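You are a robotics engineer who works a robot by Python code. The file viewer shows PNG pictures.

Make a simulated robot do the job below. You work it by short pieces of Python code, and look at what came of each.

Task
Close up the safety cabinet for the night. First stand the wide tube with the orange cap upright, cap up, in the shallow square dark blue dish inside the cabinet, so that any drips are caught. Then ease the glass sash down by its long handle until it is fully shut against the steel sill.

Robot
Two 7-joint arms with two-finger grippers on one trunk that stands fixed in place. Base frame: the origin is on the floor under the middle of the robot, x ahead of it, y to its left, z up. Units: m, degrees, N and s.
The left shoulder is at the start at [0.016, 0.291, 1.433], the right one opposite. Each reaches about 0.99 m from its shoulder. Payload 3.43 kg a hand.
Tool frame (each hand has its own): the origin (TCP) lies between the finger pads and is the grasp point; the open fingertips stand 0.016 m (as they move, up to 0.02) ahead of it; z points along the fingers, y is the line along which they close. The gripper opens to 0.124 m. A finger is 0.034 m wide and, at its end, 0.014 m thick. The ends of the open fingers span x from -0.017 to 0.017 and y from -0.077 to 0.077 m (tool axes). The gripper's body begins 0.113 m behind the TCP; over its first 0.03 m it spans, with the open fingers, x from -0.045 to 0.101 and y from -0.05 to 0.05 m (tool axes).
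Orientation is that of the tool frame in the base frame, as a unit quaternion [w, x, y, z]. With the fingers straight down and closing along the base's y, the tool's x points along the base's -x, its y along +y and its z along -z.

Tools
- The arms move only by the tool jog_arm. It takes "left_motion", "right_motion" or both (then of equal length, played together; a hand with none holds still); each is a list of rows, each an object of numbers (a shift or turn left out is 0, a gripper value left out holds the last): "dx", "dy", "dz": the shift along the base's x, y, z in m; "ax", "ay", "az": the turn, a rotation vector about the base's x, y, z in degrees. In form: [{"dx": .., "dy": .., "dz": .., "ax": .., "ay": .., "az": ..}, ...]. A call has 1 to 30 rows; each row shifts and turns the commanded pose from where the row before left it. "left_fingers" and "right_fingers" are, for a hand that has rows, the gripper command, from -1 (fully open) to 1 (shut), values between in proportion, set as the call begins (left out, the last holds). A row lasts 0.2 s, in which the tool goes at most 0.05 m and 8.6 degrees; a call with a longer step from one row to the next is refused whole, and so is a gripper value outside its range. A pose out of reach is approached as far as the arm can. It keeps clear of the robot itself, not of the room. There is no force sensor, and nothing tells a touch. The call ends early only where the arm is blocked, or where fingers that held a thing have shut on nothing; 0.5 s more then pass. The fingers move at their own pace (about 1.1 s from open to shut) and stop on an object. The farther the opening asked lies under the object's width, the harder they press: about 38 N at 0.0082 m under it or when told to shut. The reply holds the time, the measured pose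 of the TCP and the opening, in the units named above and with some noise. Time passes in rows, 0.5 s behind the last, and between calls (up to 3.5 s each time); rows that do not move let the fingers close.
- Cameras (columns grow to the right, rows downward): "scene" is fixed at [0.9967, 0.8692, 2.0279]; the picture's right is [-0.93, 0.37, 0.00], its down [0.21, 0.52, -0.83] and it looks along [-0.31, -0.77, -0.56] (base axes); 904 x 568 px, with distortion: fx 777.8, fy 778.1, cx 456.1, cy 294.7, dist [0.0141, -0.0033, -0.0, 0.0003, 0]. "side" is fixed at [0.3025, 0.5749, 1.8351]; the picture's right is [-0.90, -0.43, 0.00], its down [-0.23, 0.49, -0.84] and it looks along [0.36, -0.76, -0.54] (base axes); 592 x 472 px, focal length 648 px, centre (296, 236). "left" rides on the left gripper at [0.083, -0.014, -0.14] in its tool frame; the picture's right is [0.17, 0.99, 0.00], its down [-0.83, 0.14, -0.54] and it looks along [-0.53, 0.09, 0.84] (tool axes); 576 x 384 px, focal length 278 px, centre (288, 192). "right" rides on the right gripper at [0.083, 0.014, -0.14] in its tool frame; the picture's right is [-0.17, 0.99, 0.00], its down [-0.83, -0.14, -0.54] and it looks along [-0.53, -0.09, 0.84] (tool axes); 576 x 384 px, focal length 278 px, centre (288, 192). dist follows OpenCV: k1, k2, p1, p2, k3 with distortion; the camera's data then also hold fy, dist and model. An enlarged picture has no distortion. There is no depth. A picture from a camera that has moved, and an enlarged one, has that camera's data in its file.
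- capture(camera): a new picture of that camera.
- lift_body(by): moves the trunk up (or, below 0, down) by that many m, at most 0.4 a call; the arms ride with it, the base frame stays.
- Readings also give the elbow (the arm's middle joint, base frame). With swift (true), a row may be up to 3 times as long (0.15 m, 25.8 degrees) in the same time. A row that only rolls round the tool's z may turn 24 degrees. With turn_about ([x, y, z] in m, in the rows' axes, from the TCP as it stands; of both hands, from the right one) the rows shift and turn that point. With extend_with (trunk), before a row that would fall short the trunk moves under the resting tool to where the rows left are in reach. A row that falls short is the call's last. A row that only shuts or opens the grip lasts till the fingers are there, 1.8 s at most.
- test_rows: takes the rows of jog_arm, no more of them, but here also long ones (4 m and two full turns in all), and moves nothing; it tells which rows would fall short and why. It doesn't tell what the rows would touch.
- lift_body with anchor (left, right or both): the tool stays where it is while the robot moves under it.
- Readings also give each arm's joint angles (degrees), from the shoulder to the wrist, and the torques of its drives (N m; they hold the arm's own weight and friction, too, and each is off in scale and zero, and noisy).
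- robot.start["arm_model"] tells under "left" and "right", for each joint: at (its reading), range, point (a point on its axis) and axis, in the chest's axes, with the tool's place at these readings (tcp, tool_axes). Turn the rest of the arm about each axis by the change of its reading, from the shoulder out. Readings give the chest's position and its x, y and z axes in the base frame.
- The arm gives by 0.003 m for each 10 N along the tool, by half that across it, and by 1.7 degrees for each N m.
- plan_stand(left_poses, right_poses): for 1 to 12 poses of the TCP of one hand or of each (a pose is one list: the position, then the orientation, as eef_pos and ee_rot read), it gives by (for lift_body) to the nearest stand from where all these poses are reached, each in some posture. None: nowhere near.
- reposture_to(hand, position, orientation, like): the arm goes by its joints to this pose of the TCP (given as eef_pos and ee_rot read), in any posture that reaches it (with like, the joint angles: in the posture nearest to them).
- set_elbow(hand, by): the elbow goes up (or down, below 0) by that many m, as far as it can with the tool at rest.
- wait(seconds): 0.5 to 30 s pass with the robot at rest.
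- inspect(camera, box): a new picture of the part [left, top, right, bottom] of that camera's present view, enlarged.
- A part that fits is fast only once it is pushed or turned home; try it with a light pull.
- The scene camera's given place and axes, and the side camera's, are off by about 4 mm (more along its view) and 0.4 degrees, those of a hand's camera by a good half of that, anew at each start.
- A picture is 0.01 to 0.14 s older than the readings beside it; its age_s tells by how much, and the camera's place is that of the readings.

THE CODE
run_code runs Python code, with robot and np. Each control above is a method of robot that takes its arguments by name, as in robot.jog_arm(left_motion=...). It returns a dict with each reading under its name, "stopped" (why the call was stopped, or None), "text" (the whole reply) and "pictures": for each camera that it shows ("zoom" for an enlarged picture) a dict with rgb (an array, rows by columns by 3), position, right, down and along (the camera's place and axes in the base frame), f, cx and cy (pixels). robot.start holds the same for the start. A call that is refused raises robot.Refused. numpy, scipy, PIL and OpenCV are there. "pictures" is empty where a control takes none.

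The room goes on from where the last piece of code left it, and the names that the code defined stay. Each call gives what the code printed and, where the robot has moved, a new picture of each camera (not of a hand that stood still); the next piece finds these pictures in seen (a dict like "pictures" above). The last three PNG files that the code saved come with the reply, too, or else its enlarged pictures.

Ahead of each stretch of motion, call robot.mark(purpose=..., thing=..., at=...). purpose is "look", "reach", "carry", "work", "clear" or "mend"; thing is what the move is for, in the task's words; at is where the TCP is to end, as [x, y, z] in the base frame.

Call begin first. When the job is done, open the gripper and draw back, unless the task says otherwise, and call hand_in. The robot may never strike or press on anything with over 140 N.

Request:
begin()

```text
The code runs in /workdir/runs/start0.
time: 0.0
left_eef_pos: [0.4268, 0.0836, 1.6108]
left_ee_rot: [0.0, -0.001, 1.0, 0.0]
left_gripper_width: 0.1242
left_joint angles: [160.1, 4.9, -134.8, 62.7, 71.9, 115.2, -70.0]
left_joint torques: [23.59, 2.66, 3.99, -7.93, -0.08, -0.02, -0.03]
left_elbow: [0.225, 0.3012, 1.7566]
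right_eef_pos: [0.4275, -0.1882, 1.5204]
right_ee_rot: [0.0, 0.0, 1.0, 0.0]
right_gripper_width: 0.1242
right_joint angles: [168.3, 11.7, -129.1, 87.4, -83.6, 66.0, 144.4]
right_joint torques: [15.01, 1.53, 3.42, -6.8, -0.27, 0.2, 0.22]
right_elbow: [0.1741, -0.345, 1.7816]
trunk travel left (down, up): [-0.577, 0.013]
chest position: [-0.0029, -0.0005, 1.4367]
chest axes: [[0.9853, 0.0, -0.1709], [0.0, 1.0, 0.0], [0.1709, 0.0, 0.9853]]
at 0 s; pictures: scene, right, left, side
```

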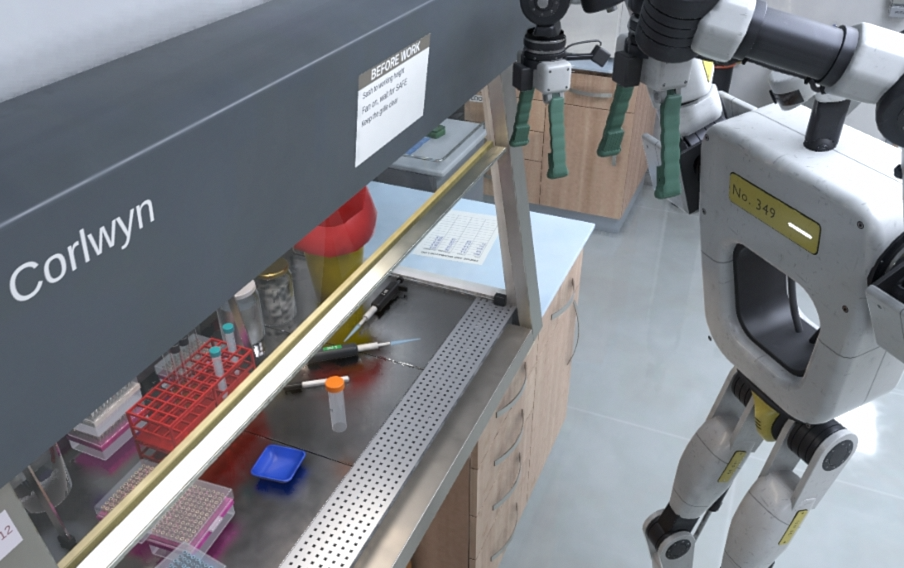

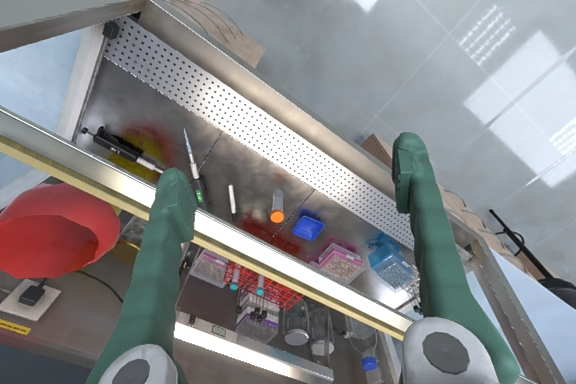

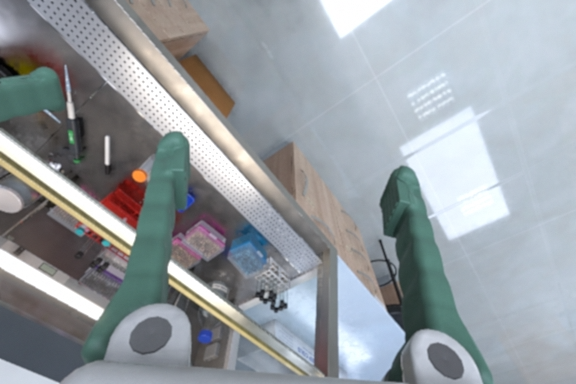

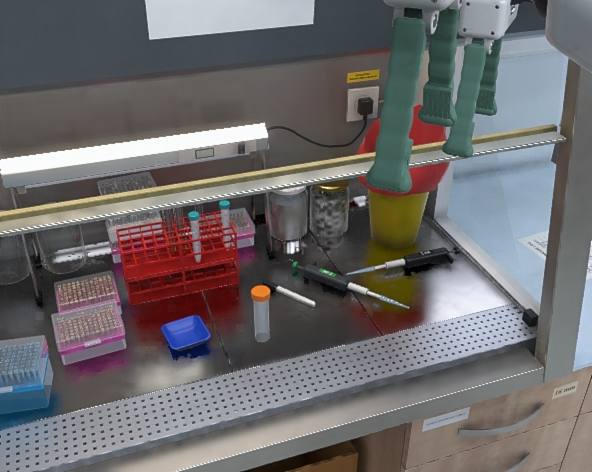

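```python
import numpy as np, cv2
from PIL import Image
S=robot.start
print(S.keys())
for k,v in S['pictures'].items():
    print(k,{a:(b if a!='rgb' else b.shape) for a,b in v.items()})
print(S['arm_model'])
z1=robot.inspect(camera='scene',box=[230,340,390,500])
z2=robot.inspect(camera='side',box=[145,260,305,380])
print(z1['text']); print({a:b for a,b in z1['pictures']['zoom'].items() if a!='rgb'})
```

```text
dict_keys(['stopped', 'text', 'time', 'left_eef_pos', 'left_ee_rot', 'left_gripper_width', 'left_joint angles', 'left_joint torques', 'left_elbow', 'right_eef_pos', 'right_ee_rot', 'right_gripper_width', 'right_joint angles', 'right_joint torques', 'right_elbow', 'trunk travel left (down, up)', 'chest position', 'chest axes', 'pictures', 'arm_model'])
scene {'position': array([0.9967, 0.8692, 2.0279]), 'right': array([-0.9282,  0.372 ,  0.    ]), 'down': array([ 0.2074,  0.5175, -0.8302]), 'along': array([-0.3089, -0.7706, -0.5575]), 'f': 777.8, 'cx': 456.1, 'cy': 294.7, 'fy': 778.1, 'dist': array([ 0.0141, -0.0033, -0.    ,  0.0003,  0.    ]), 'model': 'radial', 'age_s': 0.119, 'rgb': (568, 904, 3)}
right {'position': array([ 0.3436, -0.1753,  1.6604]), 'right': array([ 0.165 ,  0.9863, -0.    ]), 'down': array([ 0.8302, -0.1388,  0.5399]), 'along': array([ 0.5325, -0.089 , -0.8417]), 'f': 278.2, 'cx': 288.0, 'cy': 192.0, 'age_s': 0.125, 'rgb': (384, 576, 3)}
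left {'position': array([0.3434, 0.0695, 1.7502]), 'right': array([-1.660e-01,  9.861e-01, -4.000e-04]), 'down': array([0.8301, 0.1399, 0.5397]), 'along': array([ 0.5324,  0.0893, -0.8418]), 'f': 278.2, 'cx': 288.0, 'cy': 192.0, 'age_s': 0.101, 'rgb': (384, 576, 3)}
side {'position': array([0.3025, 0.5749, 1.8351]), 'right': array([-0.9025, -0.4308,  0.    ]), 'down': array([-0.2342,  0.4907, -0.8393]), 'along': array([ 0.3615, -0.7574, -0.5437]), 'f': 648.4, 'cx': 296.0, 'cy': 236.0, 'age_s': 0.122, 'rgb': (472, 592, 3)}
{'left': {'at': [160.08, 4.86, -134.76, 62.72, 71.87, 115.16, -69.98], 'range': [[-66.0, 170.0], [-23.0, 147.0], [-147.0, 147.0], [2.0, 144.0], [-84.0, 84.0], [-115.0, 115.0], [-172.0, 172.0]], 'point': [[0.02, 0.2161, 0.0], [0.02, 0.291, 0.0], [0.0592, 0.3008, 0.1081], [0.1725, 0.3009, 0.3546], [0.3817, 0.1515, 0.4573], [0.3514, 0.0832, 0.4867], [0.3608, 0.0832, 0.4325]], 'axis': [[0.0, -1.0, 0.0], [-0.9402, 0.0, 0.3406], [-0.3394, -0.0847, -0.9368], [0.6473, 0.7016, -0.298], [0.0112, -0.3996, -0.9166], [0.9258, -0.3424, 0.1605], [-0.1708, 0.0001, 0.9853]], 'slides': [False, False, False, False, False, False, False], 'tcp': [0.3932, 0.0832, 0.2453], 'tool_axes': [[-0.9853, 0.0, -0.1708], [0.0, 1.0, -0.0001], [0.1708, -0.0001, -0.9853]]}, 'right': {'at': [168.3, 11.66, -129.15, 87.42, -83.65, 66.05, 144.43], 'range': [[-66.0, 170.0], [-23.0, 147.0], [-147.0, 147.0], [2.0, 144.0], [-84.0, 84.0], [-115.0, 115.0], [-172.0, 172.0]], 'point': [[0.02, -0.216, 0.0], [0.02, -0.291, 0.0], [0.0429, -0.3143, 0.1107], [0.1173, -0.3444, 0.3698], [0.3037, -0.1459, 0.4194], [0.3681, -0.1885, 0.3975], [0.3775, -0.1885, 0.3433]], 'axis': [[0.0, -1.0, 0.0], [0.9792, 0.0, -0.2028], [0.1986, -0.2021, 0.959], [-0.7335, 0.6183, 0.2822], [0.1691, -0.2362, 0.9569], [0.5731, 0.8134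, 0.0995], [0.171, 0.0, -0.9853]], 'slides': [False, False, False, False, False, False, False], 'tcp': [0.41, -0.1885, 0.1561], 'tool_axes': [[-0.9853, 0.0, -0.171], [0.0, 1.0, 0.0], [0.171, 0.0, -0.9853]]}}
3.57 times; it has an f, cx and cy of its own
{'position': array([0.9967, 0.8692, 2.0279]), 'right': array([-0.9282,  0.372 ,  0.    ]), 'down': array([ 0.2074,  0.5175, -0.8302]), 'along': array([-0.3089, -0.7706, -0.5575]), 'f': 2777.7, 'cx': 973.2, 'cy': -161.7, 'age_s': 0.119}
at 0 s; pictures: 002_zoom.png, 003_zoom.png
```

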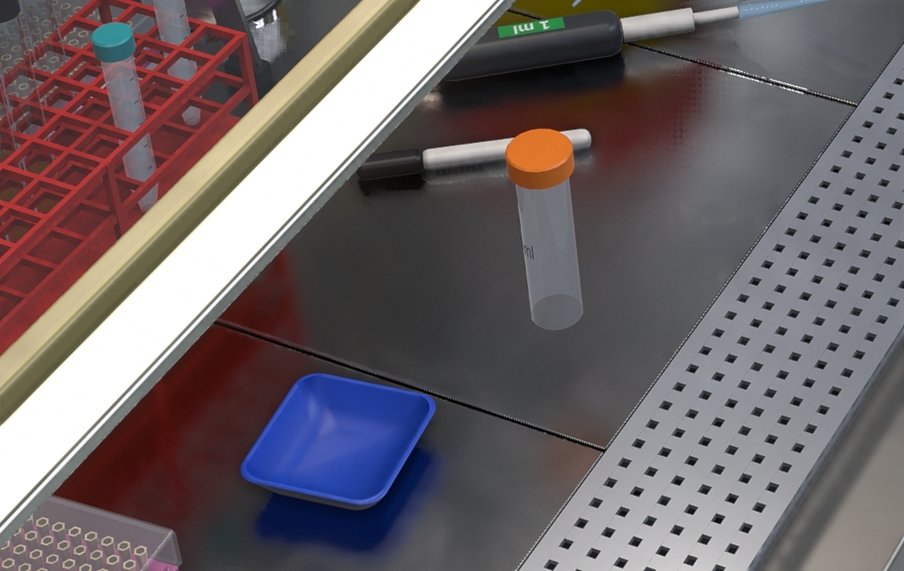

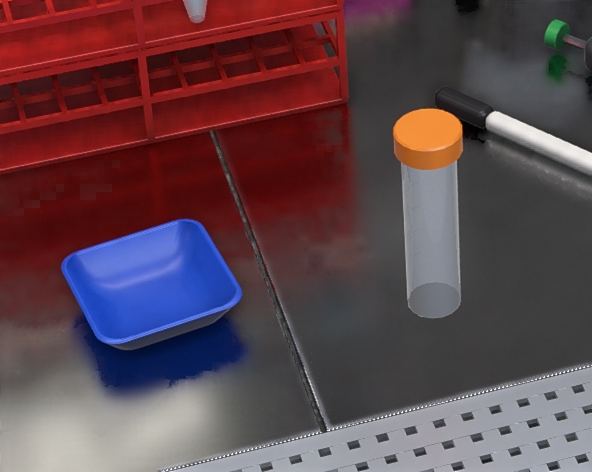

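```python
def ray(c,u,v):
    f=c['f']; fy=c.get('fy',f)
    x=(u-c['cx'])/f; y=(v-c['cy'])/fy
    if 'dist' in c and c['dist'] is not None:
        K=np.array([[f,0,c['cx']],[0,fy,c['cy']],[0,0,1]])
        x,y=cv2.undistortPoints(np.array([[[u,v]]],float),K,np.array(c['dist']))[0,0]
    d=np.array(c['along'])+x*np.array(c['right'])+y*np.array(c['down'])
    return np.array(c['position']),d/np.linalg.norm(d)
def tri(obs):
    A=np.zeros((3,3));b=np.zeros(3);rs=[]
    for c,u,v in obs:
        o,d=ray(c,u,v);M=np.eye(3)-np.outer(d,d);A+=M;b+=M@o;rs.append((o,M))
    p=np.linalg.solve(A,b)
    return p,[round(float(np.linalg.norm(M@(p-o))),4) for o,M in rs]
def proj(c,p):
    q=np.array(p)-c['position'];z=q@c['along']
    x=q@c['right']/z;y=q@c['down']/z
    if 'dist' in c:
        r2=x*x+y*y;k=1+c['dist'][0]*r2+c['dist'][1]*r2*r2;x*=k;y*=k
    return np.array([c['cx']+c['f']*x,c['cy']+c.get('fy',c['f'])*y])
def onz(c,u,v,z):
    o,d=ray(c,u,v);return o+d*(z-o[2])/d[2]
def zoom(cam,box):
    return robot.inspect(camera=cam,box=box)['pictures']['zoom']
Zs=z1['pictures']['zoom'];Zd=z2['pictures']['zoom']
np.set_printoptions(precision=4,suppress=True)
print('cap',tri([(Zs,539.5,150),(Zd,428,129.5)]))
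print('base',tri([(Zs,556.5,311.5),(Zd,434,300)]))
Zr=zoom('right',[245,175,341,247])
Zl=zoom('left',[115,145,211,217])
```

```text
cap (array([ 0.7878, -0.281 ,  1.0655]), [0.0067, 0.0067])
base (array([ 0.7886, -0.282 ,  0.9472]), [0.0067, 0.0067])
at 0 s; pictures: 004_zoom.png, 005_zoom.png
```

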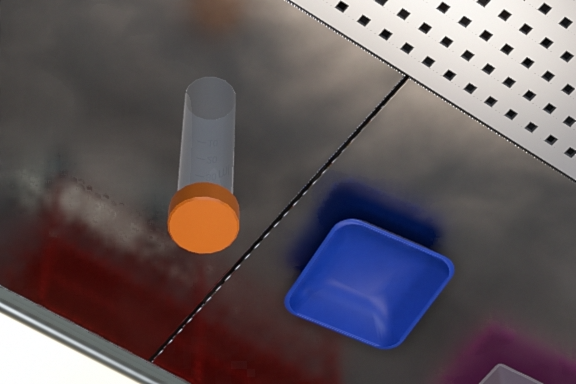

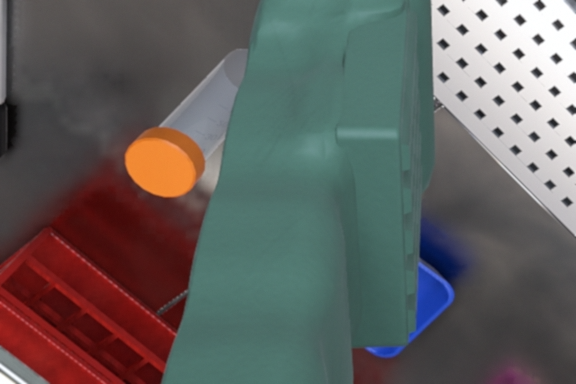

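```python
print('cap',tri([(Zs,539.5,150),(Zd,428,129.5),(Zr,203.5,225),(Zl,161,167)]))
print('base',tri([(Zs,556.5,311.5),(Zd,434,300),(Zr,210.5,98)]))
print('seam',tri([(Zs,604,449),(Zd,325,431),(Zr,408,76),(Zl,441,103)]))
Zs2=zoom('scene',[420,110,570,210])
Zd2=zoom('side',[492,95,592,175])
Zs3=zoom('scene',[0,440,200,568])
```

```text
cap (array([ 0.7892, -0.2784,  1.0693]), [0.008, 0.0061, 0.0023, 0.0023])
base (array([ 0.7893, -0.2792,  0.9509]), [0.0074, 0.0064, 0.0028])
seam (array([ 0.7932, -0.167 ,  0.9526]), [0.0072, 0.0063, 0.0018, 0.0018])
at 0 s; pictures: 006_zoom.png, 007_zoom.png, 008_zoom.png
```

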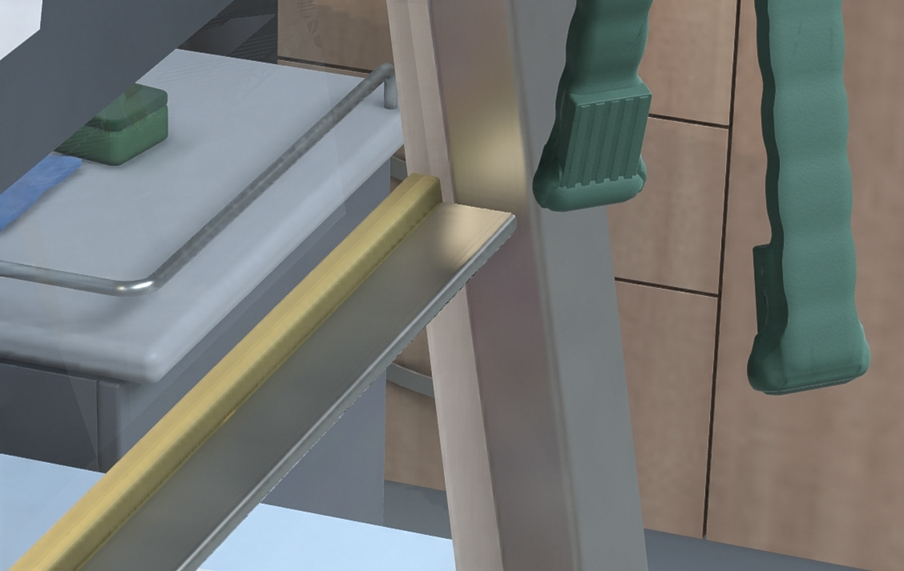

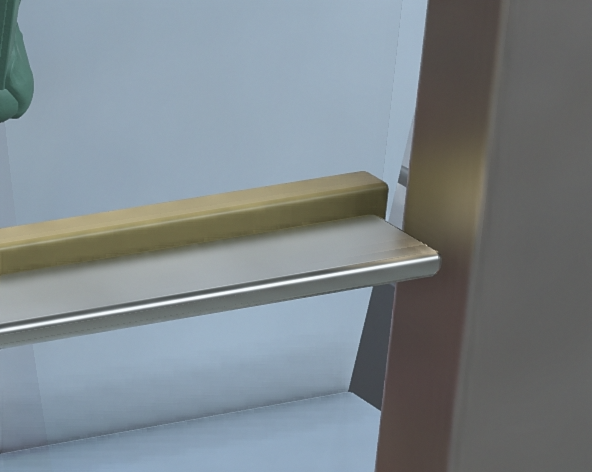

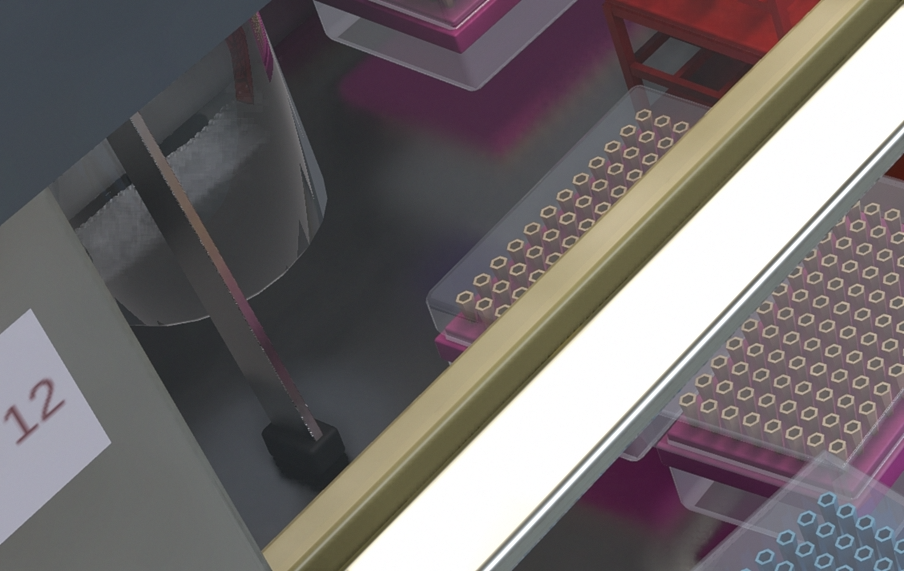

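```python
Zs4=zoom('scene',[410,260,570,360])
Zd4=zoom('side',[472,290,592,390])
Zr4=zoom('right',[70,0,190,80])
```

```text
at 0 s; pictures: 009_zoom.png, 010_zoom.png, 011_zoom.png
```

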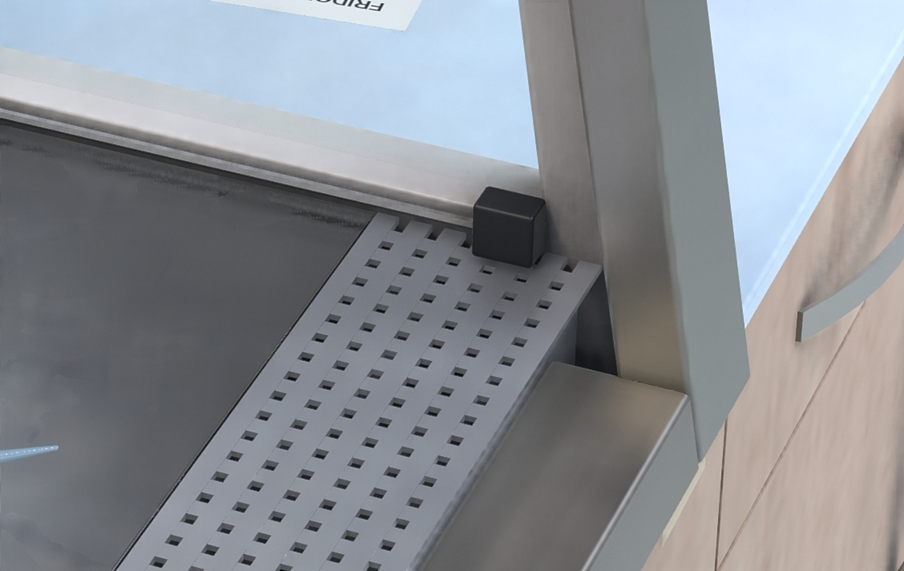

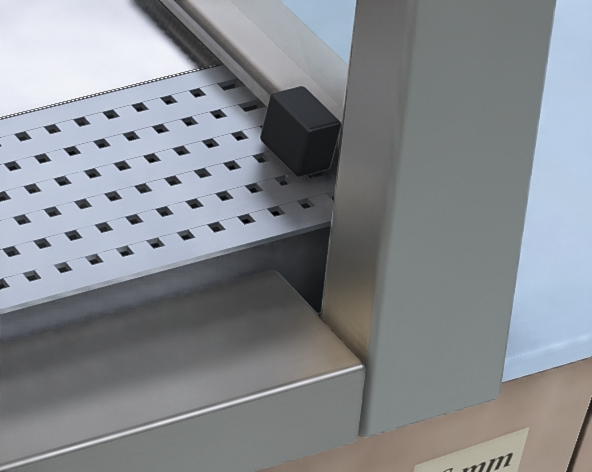

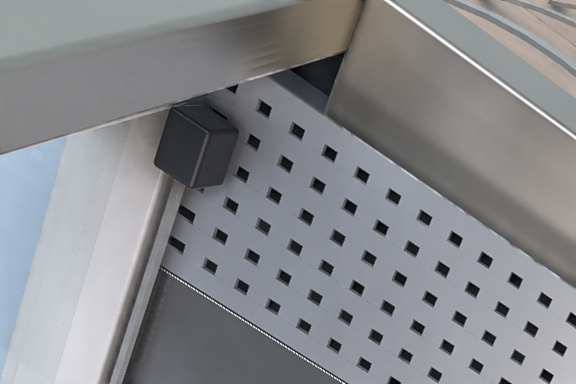

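```python
Zl5=zoom('left',[200,230,431,384])
Zr5=zoom('right',[0,80,180,200])
Zd5=zoom('side',[0,160,150,280])
```

```text
at 0 s; pictures: 012_zoom.png, 013_zoom.png, 014_zoom.png
```

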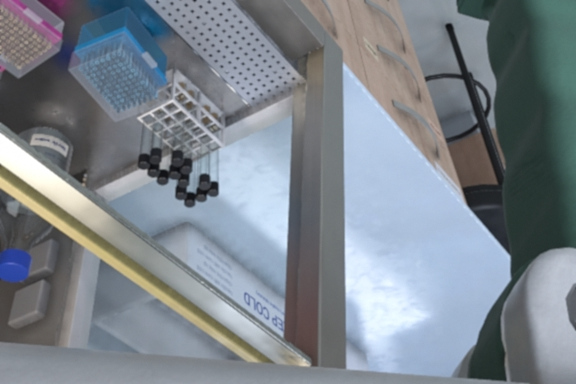

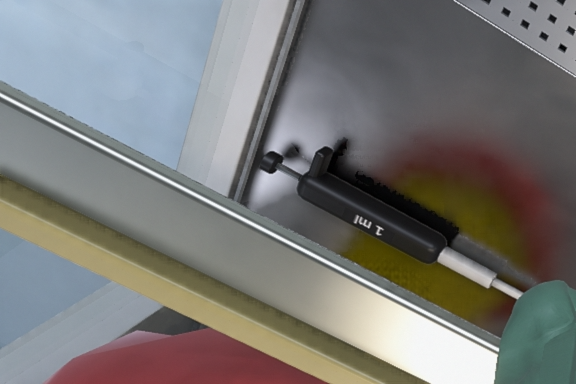

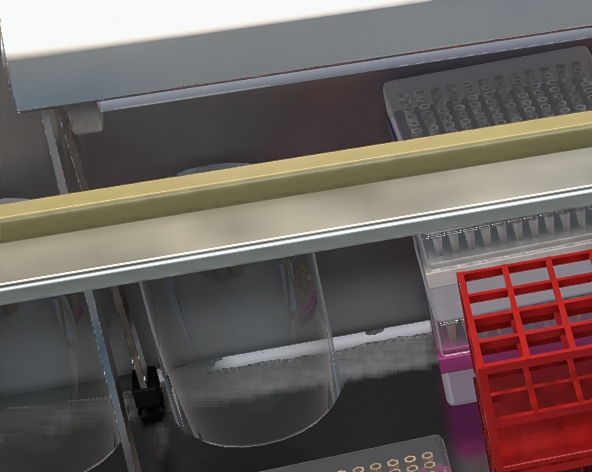

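```python
from scipy.optimize import least_squares
from scipy.spatial.transform import Rotation as Rot
views={'Zs':(Zs,'s'),'Zd':(Zd,'d'),'Zr':(Zr,'r'),'Zl':(Zl,'l'),'Zs2':(Zs2,'s'),'Zd2':(Zd2,'d'),'Zs3':(Zs3,'s'),'Zs4':(Zs4,'s'),'Zd4':(Zd4,'d'),'Zr4':(Zr4,'r'),'Zl5':(Zl5,'l'),'Zr5':(Zr5,'r'),'Zd5':(Zd5,'d'),
 'S':(S['pictures']['scene'],'s'),'D':(S['pictures']['side'],'d'),'R':(S['pictures']['right'],'r'),'L':(S['pictures']['left'],'l')}
F={'cap':[('Zs',539.5,150),('Zd',428,129.5),('Zr',203.5,225),('Zl',161,167)],
'base':[('Zs',556.5,311.5),('Zd',434,300),('Zr',210.5,98)],
'seam':[('Zs',604,449),('Zd',325,431),('Zr',408,76),('Zl',441,103)],
'hR':[('Zs2',514,215),('Zd2',437,256)],
'railF':[('Zs2',437,179),('Zd2',386,184)],
'railB':[('Zs2',413,173),('Zd2',366,171)],
'sillF':[('Zs4',686,394),('Zd4',362,366)],
'sillB':[('Zs4',554,362),('Zd4',277,270)],
'b1':[('Zs4',487,187),('Zd4',303,87),('Zr4',154,163)],
'b2':[('Zs4',544,198),('Zd4',341,122),('Zr4',171,107)],
'b3':[('Zs4',533,219),('Zd4',309,131),('Zr4',208,131)],
'b4':[('Zs4',474,205),('Zd4',272,94),('Zr4',191,186)],
'dA':[('Zs',307,375),('Zd',193,221),('Zr',286,305)],
'dB':[('Zs',434,400),('Zd',240,298),('Zr',346,220)],
'dC':[('Zs',372,505),('Zd',106,343),('Zr',453,266)],
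'dD':[('Zs',242,472),('Zd',63,262),('Zr',392,348)],
}
cams='sdrl'
def corr(c,x):
    c=dict(c);R=Rot.from_rotvec(x[3:]).as_matrix()
    c['position']=np.array(c['position'])+x[:3]
    for k in('right','down','along'):c[k]=R@np.array(c[k])
    return c
def BA(F):
    names=list(F)
    p0=[tri([(views[v][0],a,b) for v,a,b in F[n]])[0] for n in names]
    def res(x):
        r=[]
        for i,k in enumerate(cams):
            s=1 if k in 'sd' else 0.55
            r+=list(x[6*i:6*i+3]/(0.003*s))+list(x[6*i+3:6*i+6]/np.radians(0.3*s))
        for j,n in enumerate(names):
            p=x[24+3*j:27+3*j]
            for v,a,b in F[n]:
                c,k=views[v];i=cams.index(k)
                r+=list((proj(corr(c,x[6*i:6*i+6]),p)-[a,b])/1.5)
        return np.array(r)
    s=least_squares(res,np.r_[np.zeros(24),np.ravel(p0)],loss='soft_l1',x_scale=0.01)
    return s,{n:s.x[24+3*j:27+3*j] for j,n in enumerate(names)}
sol,P=BA(F)
print(sol.cost)
for i,k in enumerate(cams):print(k,sol.x[6*i:6*i+3],np.degrees(sol.x[6*i+3:6*i+6]))
for n in P:print(n,P[n])
def C(v):
    c,k=views[v];i=cams.index(k);return corr(c,sol.x[6*i:6*i+6])
```

```text
6.339330263032647
s [-0.0006 -0.0009  0.0011] [-0.4354  0.104  -0.056 ]
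d [0.     0.0016 0.001 ] [-0.0156 -0.0144  0.067 ]
r [ 0.0005  0.0003 -0.0009] [0.0187 0.0064 0.0491]
l [-0.0003 -0.0005  0.0002] [-0.0545  0.0173 -0.0686]
cap [ 0.7857 -0.277   1.0772]
base [ 0.7861 -0.2772  0.961 ]
seam [ 0.7897 -0.1666  0.9611]
hR [ 0.3271 -0.5176  1.3847]
railF [ 0.3458 -0.5456  1.3918]
railB [ 0.3523 -0.553   1.392 ]
sillF [ 0.2658 -0.4672  0.9307]
sillB [ 0.307  -0.5115  0.93  ]
b1 [ 0.3156 -0.5658  0.9885]
b2 [ 0.2974 -0.547   0.9897]
b3 [ 0.3083 -0.5359  0.9889]
b4 [ 0.3268 -0.5542  0.9891]
dA [ 0.9251 -0.2567  0.9819]
dB [ 0.867  -0.2127  0.983 ]
dC [ 0.9122 -0.155   0.9809]
dD [ 0.969  -0.1979  0.9828]
at 0 s; pictures: none, as the robot has not moved
```

```python
print('grille back edge')
pts=[onz(C('Zs4'),378,212,.961),onz(C('Zs4'),117,568,.961),onz(C('Zs'),604,449,.961),onz(C('Zs'),519,568,.961),onz(C('Zd'),160,471,.961),onz(C('Zd4'),220,65,.961),onz(C('Zr4'),161,268,.961),onz(C('Zl5'),247,106,.961)]
pts=np.array(pts);print(pts)
u_,s_,vt=np.linalg.svd(pts[:,:2]-pts[:,:2].mean(0));U=np.r_[vt[0],0];U*=np.sign(U[1]);N=np.array([U[1],-U[0],0])
print(U,N,np.degrees(np.arctan2(N[1],N[0])))
def cab(p):p=np.array(p);return np.array([p@N,p@U,p[2]])
def uncab(n,u,z):return n*N+u*U+np.array([0,0,z])
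for p in pts:print(cab(p))
for n in P:print(n,cab(P[n]))
print('handle front edge at z=1.385')
for v,a,b in [('Zs2',186,568),('Zs3',488,568),('Zs3',903,135),('Zd2',0,331),('Zd5',0,287),('Zd5',591,190),('Zr5',0,97),('Zr5',490,345),('Zl5',308,362)]:
    print(v,cab(onz(C(v),a,b,1.385)))
print('shoulders',cab([.016,.291,1.433]),cab([.016,-.291,1.433]))
print('hands',cab(S['left_eef_pos']),cab(S['right_eef_pos']))
```

```text
grille back edge
[[ 0.3501 -0.6035  0.961 ]
 [ 0.5438 -0.4105  0.961 ]
 [ 0.7897 -0.1667  0.961 ]
 [ 0.8509 -0.1042  0.961 ]
 [ 0.8495 -0.1073  0.961 ]
 [ 0.3523 -0.6027  0.961 ]
 [ 0.355  -0.601   0.961 ]
 [ 1.2246  0.2617  0.961 ]]
[0.7097 0.7045 0.    ] [ 0.7045 -0.7097  0.    ] -45.21136621177356
[ 0.675  -0.1767  0.961 ]
[0.6744 0.0968 0.961 ]
[0.6746 0.443  0.961 ]
[0.6734 0.5305 0.961 ]
[0.6746 0.5273 0.961 ]
[ 0.6759 -0.1746  0.961 ]
[ 0.6766 -0.1714  0.961 ]
[0.677  1.0535 0.961 ]
cap [0.7501 0.3625 1.0772]
base [0.7506 0.3626 0.961 ]
seam [0.6745 0.4431 0.9611]
hR [ 0.5978 -0.1325  1.3847]
railF [ 0.6309 -0.139   1.3918]
railB [ 0.6407 -0.1396  1.392 ]
sillF [ 0.5188 -0.1405  0.9307]
sillB [ 0.5793 -0.1424  0.93  ]
b1 [ 0.6239 -0.1746  0.9885]
b2 [ 0.5977 -0.1743  0.9897]
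b3 [ 0.5975 -0.1588  0.9889]
b4 [ 0.6235 -0.1585  0.9891]
dA [0.8339 0.4757 0.9819]
dB [0.7617 0.4655 0.983 ]
dC [0.7526 0.5383 0.9809]
dD [0.8231 0.5483 0.9828]
handle front edge at z=1.385
Zs2 [0.5948 0.1736 1.385 ]
Zs3 [0.5934 1.0031 1.385 ]
Zs3 [0.5928 0.8623 1.385 ]
Zd2 [0.5955 0.0126 1.385 ]
Zd5 [0.5945 0.7498 1.385 ]
Zd5 [0.5937 0.5573 1.385 ]
Zr5 [ 0.5977 -0.0625  1.385 ]
Zr5 [0.5962 0.0935 1.385 ]
Zl5 [0.5892 1.017  1.385 ]
shoulders [-0.1953  0.2164  1.433 ] [ 0.2178 -0.1937  1.433 ]
hands [0.2413 0.3618 1.6108] [0.4347 0.1708 1.5204]
at 0 s; pictures: none, as the robot has not moved
```

```python
def onplane(c,a,b,nrm,d0):
    o,d=ray(c,a,b);return o+d*(d0-o@nrm)/(d@nrm)
print('post inner front edge')
for v,a,b in [('Zs4',686,394),('Zs4',648,0),('Zs2',582,570),('Zs2',514,0),('Zd4',366,366),('Zd4',410,0),('Zd2',462,470),('Zd2',505,0)]:
    print(v,cab(onplane(C(v),a,b,U,-0.1415)))
print('post inner back edge')
for v,a,b in [('Zs4',617,374),('Zs4',572,0),('Zs2',503,570),('Zs2',429,0),('Zd4',321,315),('Zd4',356,0),('Zd2',377,470),('Zd2',428,0)]:
    print(v,cab(onplane(C(v),a,b,U,-0.1415)))
Zs6=zoom('scene',[380,0,600,200])
Zd6=zoom('side',[400,0,592,200])
Zr6=zoom('right',[400,200,576,384])
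```

```text
post inner front edge
Zs4 [ 0.5192 -0.1415  0.9305]
Zs4 [ 0.5457 -0.1415  1.119 ]
Zs2 [ 0.5679 -0.1415  1.2407]
Zs2 [ 0.6039 -0.1415  1.4632]
Zd4 [ 0.5176 -0.1415  0.931 ]
Zd4 [ 0.5462 -0.1415  1.1011]
Zd2 [ 0.5776 -0.1415  1.3249]
Zd2 [ 0.6052 -0.1415  1.4564]
post inner back edge
Zs4 [ 0.5503 -0.1415  0.9321]
Zs4 [ 0.5779 -0.1415  1.1114]
Zs2 [ 0.6001 -0.1415  1.2342]
Zs2 [ 0.6366 -0.1415  1.4585]
Zd4 [ 0.5481 -0.1415  0.9324]
Zd4 [ 0.5733 -0.1415  1.0813]
Zd2 [ 0.6101 -0.1415  1.3089]
Zd2 [ 0.634  -0.1415  1.4462]
at 0 s; pictures: 015_zoom.png, 016_zoom.png, 017_zoom.png
```

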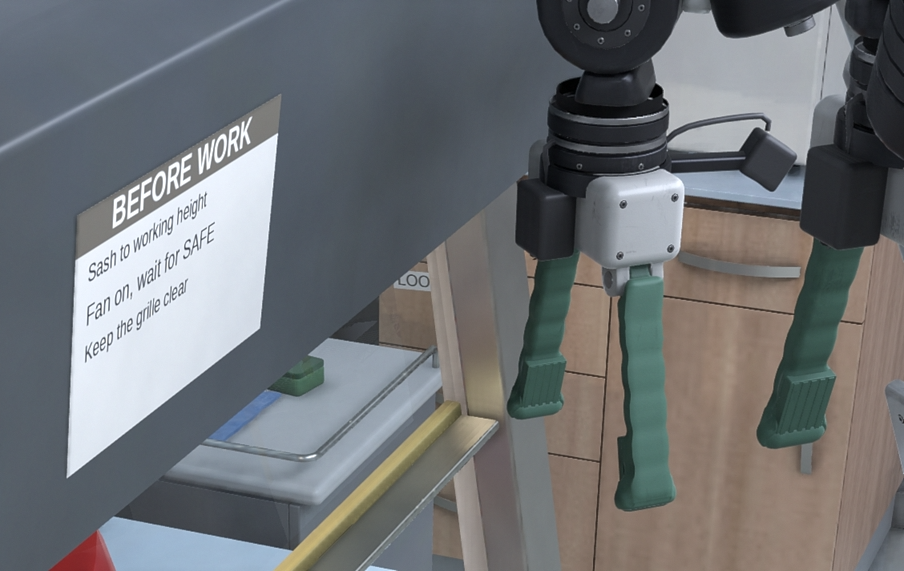

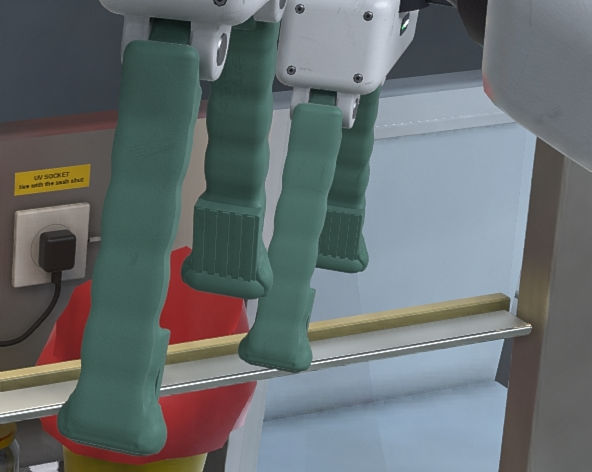

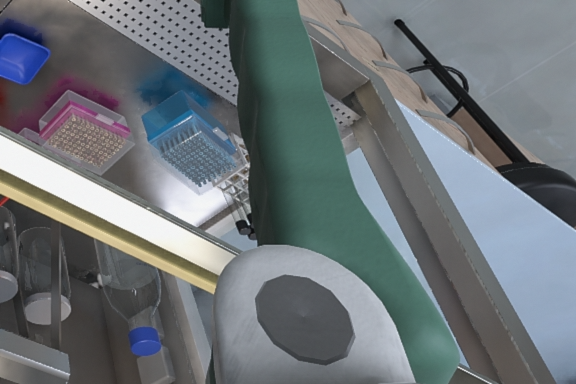

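```python
def Rtool(yaw,pitch,camup=False,roll=0):
    # pitch: degrees below horizontal
    y=np.radians(yaw);p=np.radians(pitch)
    z=np.array([np.cos(y)*np.cos(p),np.sin(y)*np.cos(p),-np.sin(p)])
    yy=np.array([-np.sin(y),np.cos(y),0])
    if camup: yy=-yy
    x=np.cross(yy,z)
    return np.c_[x,yy,z]@Rot.from_euler('z',roll,degrees=True).as_matrix()
def quat(R):
    q=Rot.from_matrix(R).as_quat();return [float(q[3]),float(q[0]),float(q[1]),float(q[2])]
def Rq(q):return Rot.from_quat([q[1],q[2],q[3],q[0]]).as_matrix()
tube=np.array([.786,-.277,1.05]);dish=np.mean([P[k] for k in('dA','dB','dC','dD')],0);print(dish)
for cu in(False,True):
  for yaw in(0,-20):
    for pitch in(15,30,45,60):
        R=Rtool(yaw,pitch,cu)
        poses=[list(map(float,tube))+quat(R),[float(dish[0]),float(dish[1]),1.052]+quat(R),[float(dish[0]),float(dish[1]),1.1]+quat(R)]
        try:
            r=robot.plan_stand(right_poses=poses);print(cu,yaw,pitch,r['text'][:200])
        except robot.Refused as e:print(cu,yaw,pitch,e)
print('housing: paper corners')
print(cab(tri([(C('S'),356.3,166.5),(C('D'),148,39.5)])[0]),cab(tri([(C('S'),423.5,115),(C('D'),313,24.5)])[0]))
```

```text
[ 0.9183 -0.2056  0.9822]
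False 0 15 by: -0.3
False 0 30 by: -0.3
False 0 45 by: -0.3
False 0 60 by: None
False -20 15 by: -0.4
False -20 30 by: -0.3
False -20 45 by: -0.3
False -20 60 by: None
True 0 15 by: -0.3
True 0 30 by: -0.3
True 0 45 by: -0.3
True 0 60 by: None
True -20 15 by: -0.4
True -20 30 by: -0.3
True -20 45 by: -0.3
True -20 60 by: None
housing: paper corners
[0.5602 0.5358 1.6231] [0.5619 0.3346 1.6216]
at 0 s; pictures: scene, side
```

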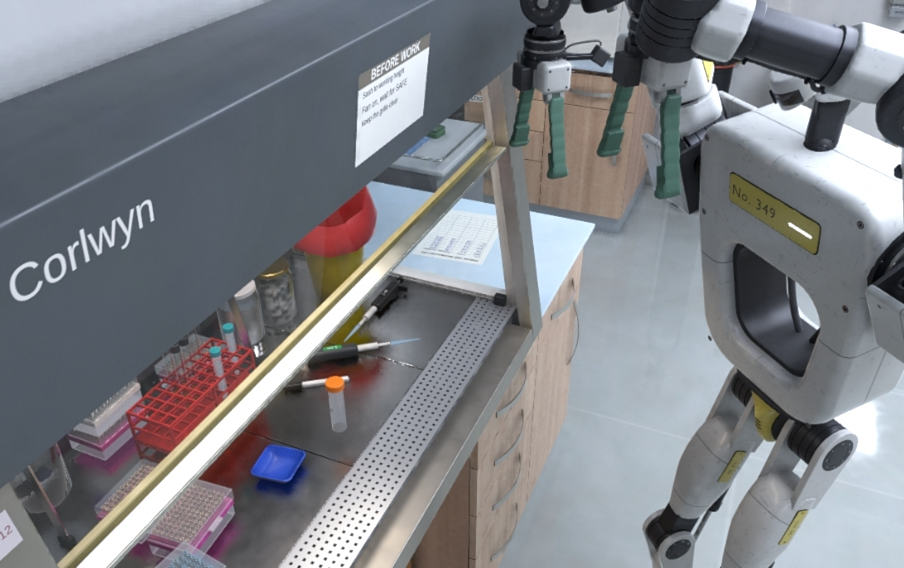

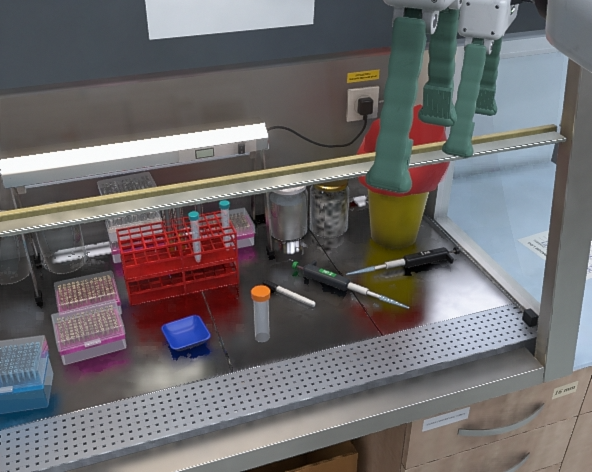

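```python
AM=S['arm_model']
def fk(hand,q,chest):
    m=AM[hand];cp,cR=chest
    R=np.eye(3);t=np.zeros(3);pts=[]
    for i in range(7):
        p=np.array(m['point'][i]);a=np.array(m['axis'][i]);a=a/np.linalg.norm(a)
        pts.append(R@p+t)
        Ri=Rot.from_rotvec(a*np.radians(q[i]-m['at'][i])).as_matrix()
        t=t+R@(p-Ri@p);R=R@Ri
    tcp=R@np.array(m['tcp'])+t;Rt=R@np.array(m['tool_axes']).T
    return cp+cR@tcp,cR@Rt,[cp+cR@p for p in pts]
def chest_of(r):return np.array(r['chest position']),np.array(r['chest axes']).T
ch0=chest_of(S)
p,R,pts=fk('right',S['right_joint angles'],ch0);print(p,R,np.array(pts))
def ik(hand,p,R,chest,q0,w=0.002):
    lo,hi=np.array(AM[hand]['range']).T
    def res(q):
        a,b,_=fk(hand,q,chest)
        return np.r_[(a-p)*100,Rot.from_matrix(b@R.T).as_rotvec()*30,w*(q-q0)]
    s=least_squares(res,np.clip(q0,lo+1,hi-1),bounds=(lo,hi))
    return s.x,np.linalg.norm(s.fun[:6])
ch1=(ch0[0]+[0,0,-.3],ch0[1])
rng=np.random.default_rng(0)
lo,hi=np.array(AM['right']['range']).T
for cu in(False,True):
  for nm,pp in(('pre',np.array([.62,-.28,1.18])),('tube',tube),('dish',np.array([.918,-.2056,1.052]))):
    R=Rtool(0,35,cu);out=[]
    for k in range(14):
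        q0=np.array(S['right_joint angles']) if k==0 else rng.uniform(lo,hi)
        q,e=ik('right',pp,R,ch1,q0)
        if e<0.1 or k==0:
            print(cu,nm,k,np.round(q),round(e,3),'elbow',fk('right',q,ch1)[2][3])
```

```text
[ 0.428  -0.1888  1.5207] [[-1.     -0.0017  0.0014]
 [-0.0017  1.      0.001 ]
 [-0.0014  0.001  -1.    ]] [[ 0.0168 -0.2165  1.4333]
 [ 0.0168 -0.2915  1.4333]
 [ 0.0583 -0.3149  1.5384]
 [ 0.1758 -0.3451  1.781 ]
 [ 0.3679 -0.1466  1.7983]
 [ 0.4277 -0.1891  1.7657]
 [ 0.4277 -0.189   1.7107]]
False pre 0 [ 162.   36. -130.  114.  -55.   -9.  164.] 0.001 elbow [ 0.1888 -0.4972  1.4111]
False pre 4 [-15. 147.  44. 115. -49.  -7. 165.] 0.002 elbow [ 0.1761 -0.4825  1.4286]
False pre 5 [133.  44. -88. 112. -84. -19. 157.] 0.005 elbow [ 0.267  -0.5332  1.3008]
False pre 11 [-15. 147.  44. 115. -49.  -7. 165.] 0.004 elbow [ 0.1761 -0.4825  1.4286]
False pre 12 [134.  44. -89. 112. -83. -19. 157.] 0.002 elbow [ 0.2647 -0.5333  1.3041]
False pre 13 [-18. 145.  49. 115. -54.  -9. 164.] 0.001 elbow [ 0.1865 -0.4947  1.4143]
False tube 0 [ 137.   25. -137.   87.  -35.  -14.  152.] 0.001 elbow [ 0.3141 -0.436   1.3328]
False tube 5 [ 65.  -2.  -8.  87.  41. -87. -33.] 0.002 elbow [ 0.3516 -0.2719  0.9419]
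False tube 6 [ 135.   27. -132.   87.  -38.  -15.  149.] 0.001 elbow [ 0.3167 -0.4463  1.3209]
False tube 9 [ 67.   4.   3.  85. -52. -86.  49.] 0.002 elbow [ 0.3573 -0.3172  0.953 ]
False tube 12 [103.  35. -74.  82. -64. -37. 122.] 0.001 elbow [ 0.3475 -0.4887  1.1623]
False dish 0 [ 121.    3. -139.   39.  -32.    8.  147.] 0.001 elbow [ 0.3849 -0.2874  1.2496]
False dish 5 [ 112.    7. -101.   32.  -46.  -10.  116.] 0.004 elbow [ 0.3951 -0.3047  1.2093]
False dish 12 [ 86.   2. -20.  43. -18. -61.  34.] 0.002 elbow [ 0.3976 -0.293   1.0694]
True pre 0 [ 170.   28. -145.  115.  -42.   -6.  -12.] 0.002 elbow [ 0.1594 -0.4574  1.4514]
True pre 1 [-15. 147.  44. 115. -49.  -7. -15.] 0.002 elbow [ 0.1761 -0.4825  1.4286]
True pre 3 [ 142.   43. -100.  112.  -76.  -16.  -22.] 0.001 elbow [ 0.2454 -0.5314  1.3314]
True pre 6 [ 170.   28. -145.  115.  -41.   -6.  -12.] 0.001 elbow [ 0.1594 -0.4574  1.4514]
True pre 7 [-15. 147.  44. 115. -49.  -7. -15.] 0.004 elbow [ 0.1761 -0.4825  1.4286]
True pre 9 [-15. 147.  44. 115. -49.  -7. -15.] 0.003 elbow [ 0.1761 -0.4825  1.4286]
True pre 10 [138.  43. -94. 112. -80. -17. -23.] 0.001 elbow [ 0.2556 -0.533   1.317 ]
True pre 12 [133.  44. -88. 112. -84. -19. -23.] 0.001 elbow [ 0.267  -0.5332  1.3009]
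True pre 13 [ 154.   40. -118.  114.  -64.  -11.  -19.] 0.001 elbow [ 0.2109 -0.5161  1.3802]
True tube 0 [ 142.   20. -147.   88.  -28.  -11.  -22.] 0.003 elbow [ 0.3083 -0.4082  1.358 ]
True tube 2 [ 78. -23.  21.  79.  78. -63.  87.] 0.003 elbow [ 0.361  -0.1516  1.0283]
True tube 3 [ 68.  -5.  -7.  83.  60. -85. 128.] 0.003 elbow [ 0.3593 -0.2532  0.9592]
True tube 4 [-54. 147.  67.  86. -48. -21. -40.] 0.013 elbow [ 0.3274 -0.4764  1.2691]
True tube 5 [ 78. -23.  21.  79.  78. -63.  87.] 0.003 elbow [ 0.361  -0.1516  1.0283]
True tube 6 [ 63.  -0.  -4.  89.  12. -87. 172.] 0.004 elbow [ 0.3447 -0.2863  0.9294]
True tube 7 [ 66.  -3.  -8.  86.  45. -86. 143.] 0.003 elbow [ 0.3532 -0.2685  0.9452]
True tube 9 [ 78. -23.  21.  79.  78. -63.  87.] 0.002 elbow [ 0.361  -0.1516  1.0283]
True tube 10 [ 78. -23.  21.  79.  78. -63.  87.] 0.002 elbow [ 0.361  -0.1516  1.0283]
True tube 11 [ 65.  -2.  -8.  87.  41. -87. 147.] 0.002 elbow [ 0.3515 -0.272   0.9418]
True tube 12 [-54. 147.  67.  86. -49. -21. -40.] 0.005 elbow [ 0.3275 -0.4763  1.2689]
True tube 13 [ 78. -23.  21.  79.  78. -63.  87.] 0.001 elbow [ 0.361  -0.1516  1.0283]
True dish 0 [ 123.    1. -147.   41.  -28.   11.  -25.] 0.002 elbow [ 0.3821 -0.2804  1.2578]
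True dish 3 [ 123.    1. -147.   41.  -28.   11.  -25.] 0.004 elbow [ 0.3821 -0.2804  1.2579]
True dish 4 [ 117.    5. -122.   36.  -40.    1.  -47.] 0.001 elbow [ 0.3902 -0.2973  1.2312]
True dish 6 [ 98. -21.  47.  32.  46. -33. 114.] 0.004 elbow [ 0.3849 -0.1757  1.1452]
True dish 7 [123. -17. 147.  43.  20.  14.  37.] 0.003 elbow [ 0.3704 -0.1967  1.256 ]
True dish 8 [ 91. -18.  23.  36.  39. -48. 134.] 0.005 elbow [ 0.3871 -0.1861  1.104 ]
True dish 9 [ 99. -21.  50.  31.  47. -31. 111.] 0.001 elbow [ 0.3848 -0.1756  1.1494]
True dish 10 [100.   8. -56.  33. -44. -39. -99.] 0.004 elbow [ 0.4013 -0.3206  1.1523]
True dish 12 [110.   7. -94.  31. -47. -14. -70.] 0.001 elbow [ 0.3965 -0.307   1.2015]
True dish 13 [105.   8. -71.  31. -47. -29. -87.] 0.002 elbow [ 0.3998 -0.3157  1.1759]
at 0 s; pictures: none, as the robot has not moved
```

```python
for cu in(False,):
  for yaw in(-30,):
    for pitch in(10,25,40):
        R=Rtool(yaw,pitch,cu)
        for nm,poses in(('tube',[list(map(float,tube))+quat(R)]),('dish',[[float(dish[0]),float(dish[1]),1.052]+quat(R)])):
            r=robot.plan_stand(left_poses=poses);print('left',nm,yaw,pitch,r['text'][:200])
for x in(.8,.85,.88,.9,.92,.95,.98,1.0,1.03,1.06,1.1):
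    r=robot.plan_stand(right_poses=[[x,-.2056,1.052]+quat(Rtool(5,35))]);print(x,r['text'])
r=robot.test_rows(right_motion=[{'dx':0.1,'dy':0.1,'dz':-0.2,'ay':-50}]);print(r)
```

```text
left tube -30 10 by: None
left dish -30 10 by: -0.4
left tube -30 25 by: None
left dish -30 25 by: None
left tube -30 40 by: None
left dish -30 40 by: None
0.8 by: -0.1
0.85 by: -0.1
0.88 by: -0.2
0.9 by: -0.3
0.92 by: -0.4
0.95 by: -0.4
0.98 by: -0.4
1.0 by: -0.4
1.03 by: None
1.06 by: None
1.1 by: None
{'stopped': None, 'text': 'right hand would fall short: row 1 (row 1: joint 5, 7 at its end (1 is at the shoulder); short by 0.153 m and 31.0 degrees; another posture of the arm reaches the last pose; with extend_with the robot looks for a place from which the rows are in reach)', 'right hand would fall short': 'row 1 (row 1: joint 5, 7 at its end (1 is at the shoulder); short by 0.153 m and 31.0 degrees; another posture of the arm reaches the last pose; with extend_with the robot looks for a place from which the rows are in reach)', 'pictures': {}}
at 0 s; pictures: scene, side
```

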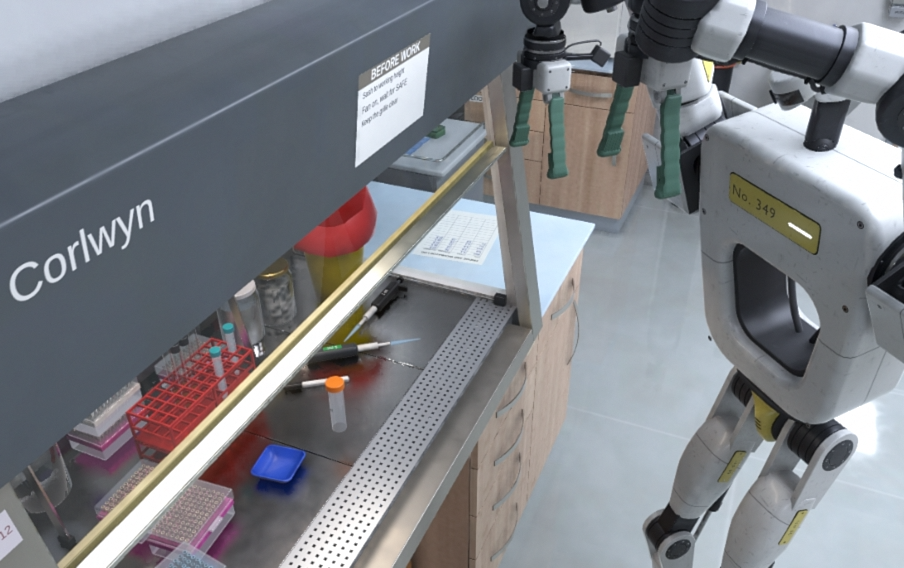

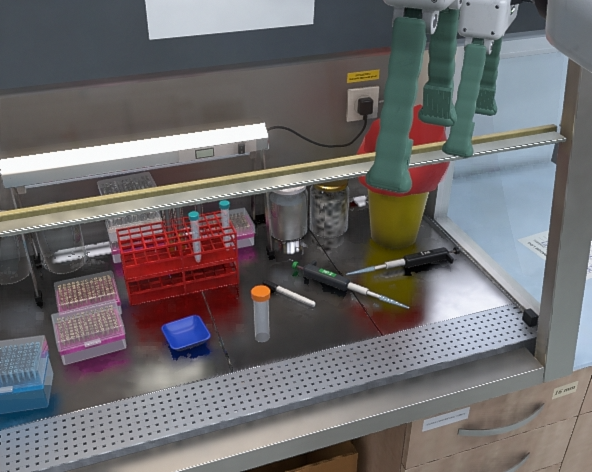

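```python
print('grille front',cab(onz(C('Zs4'),602,265,.961)),cab(onz(C('Zd4'),0,308,.961)))
print('rack',cab(onz(C('Zd'),346,102,.961)),cab(onz(C('Zd'),0,172,.961)),'pink box',cab(onz(C('D'),127,349,.961)))
robot.mark(purpose='reach',thing='wide tube with the orange cap',at=[0.786,-0.277,1.035])
r=robot.lift_body(by=-0.35);print(r['text'])
```

```text
grille front [ 0.5708 -0.1765  0.961 ] [0.5712 0.0043 0.961 ]
rack [0.9376 0.3617 0.961 ] [0.9387 0.5683 0.961 ] pink box [0.8052 0.6224 0.961 ]
time: 4.8
left_eef_pos: [0.5269, 0.0874, 1.1277]
left_ee_rot: [-0.182, 0.0, 0.983, -0.002]
left_gripper_width: 0.1242
left_joint angles: [167.5, 6.0, -133.2, 67.2, 76.8, 115.2, -62.9]
left_joint torques: [31.26, 1.57, 5.99, -7.02, 0.08, -0.27, -0.11]
left_elbow: [0.4205, 0.3067, 1.3351]
right_eef_pos: [0.5089, -0.1823, 0.9998]
right_ee_rot: [-0.226, -0.003, 0.974, -0.005]
right_gripper_width: 0.1242
right_joint angles: [168.8, 11.7, -128.4, 87.7, -83.5, 65.1, 145.1]
right_joint torques: [2.35, 9.26, 4.47, -4.51, -0.74, 0.65, 0.11]
right_elbow: [0.4144, -0.3436, 1.3419]
trunk travel left (down, up): [-0.259, 0.332]
chest position: [0.0871, 0.006, 1.119]
chest axes: [[0.7967, -0.0029, -0.6043], [0.0, 1.0, -0.0048], [0.6043, 0.0038, 0.7967]]
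stopped: the arm was blocked; the commanded pose is now the measured one
the left hand was carried 0.101 m aside
the right hand was carried 0.081 m aside
at 5 s; pictures: scene, right, left, side
```

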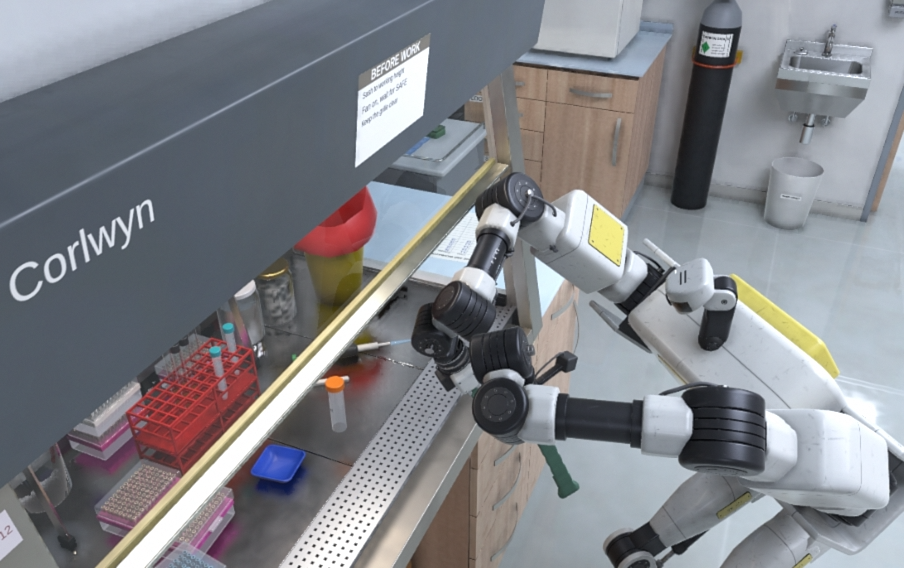

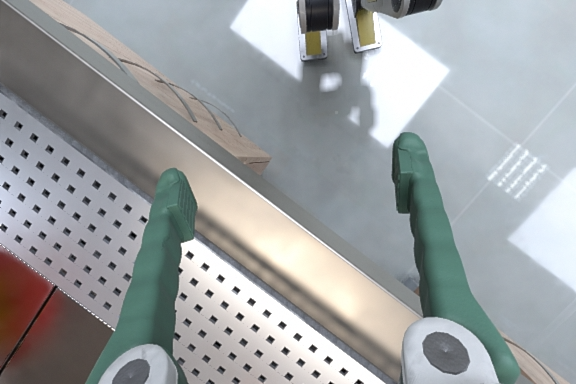

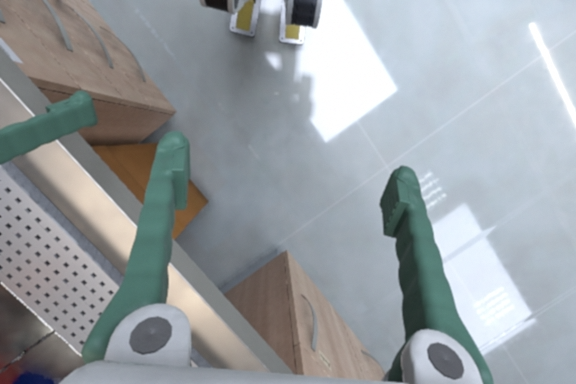

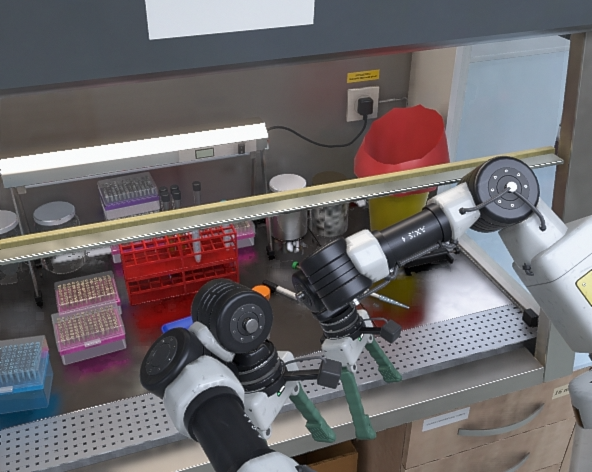

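```python
r1=r
def Cc(c,k):
    i=cams.index(k);return corr(c,sol.x[6*i:6*i+6])
A1=zoom('scene',[430,140,590,250])
A2=zoom('side',[430,120,592,250])
ch1=chest_of(r1)
p,R,pts=fk('right',r1['right_joint angles'],ch1);print(p,[cab(x) for x in pts])
print(np.array(pts))
```

```text
[ 0.5102 -0.1811  0.9999] [array([ 0.2217, -0.0749,  1.108 ]), array([ 0.2749, -0.1277,  1.1083]), array([ 0.3507, -0.084 ,  1.1835]), array([0.5224, 0.0475, 1.3473]), array([0.5046, 0.3144, 1.2763]), array([0.5618, 0.3127, 1.22  ]), array([0.5452, 0.2951, 1.1706])]
[[ 0.103  -0.2101  1.108 ]
 [ 0.103  -0.2851  1.1083]
 [ 0.1875 -0.3081  1.1835]
 [ 0.4017 -0.3373  1.3473]
 [ 0.5786 -0.1366  1.2763]
 [ 0.6177 -0.1784  1.22  ]
 [ 0.5936 -0.179   1.1706]]
at 5 s; pictures: 056_zoom.png, 057_zoom.png
```

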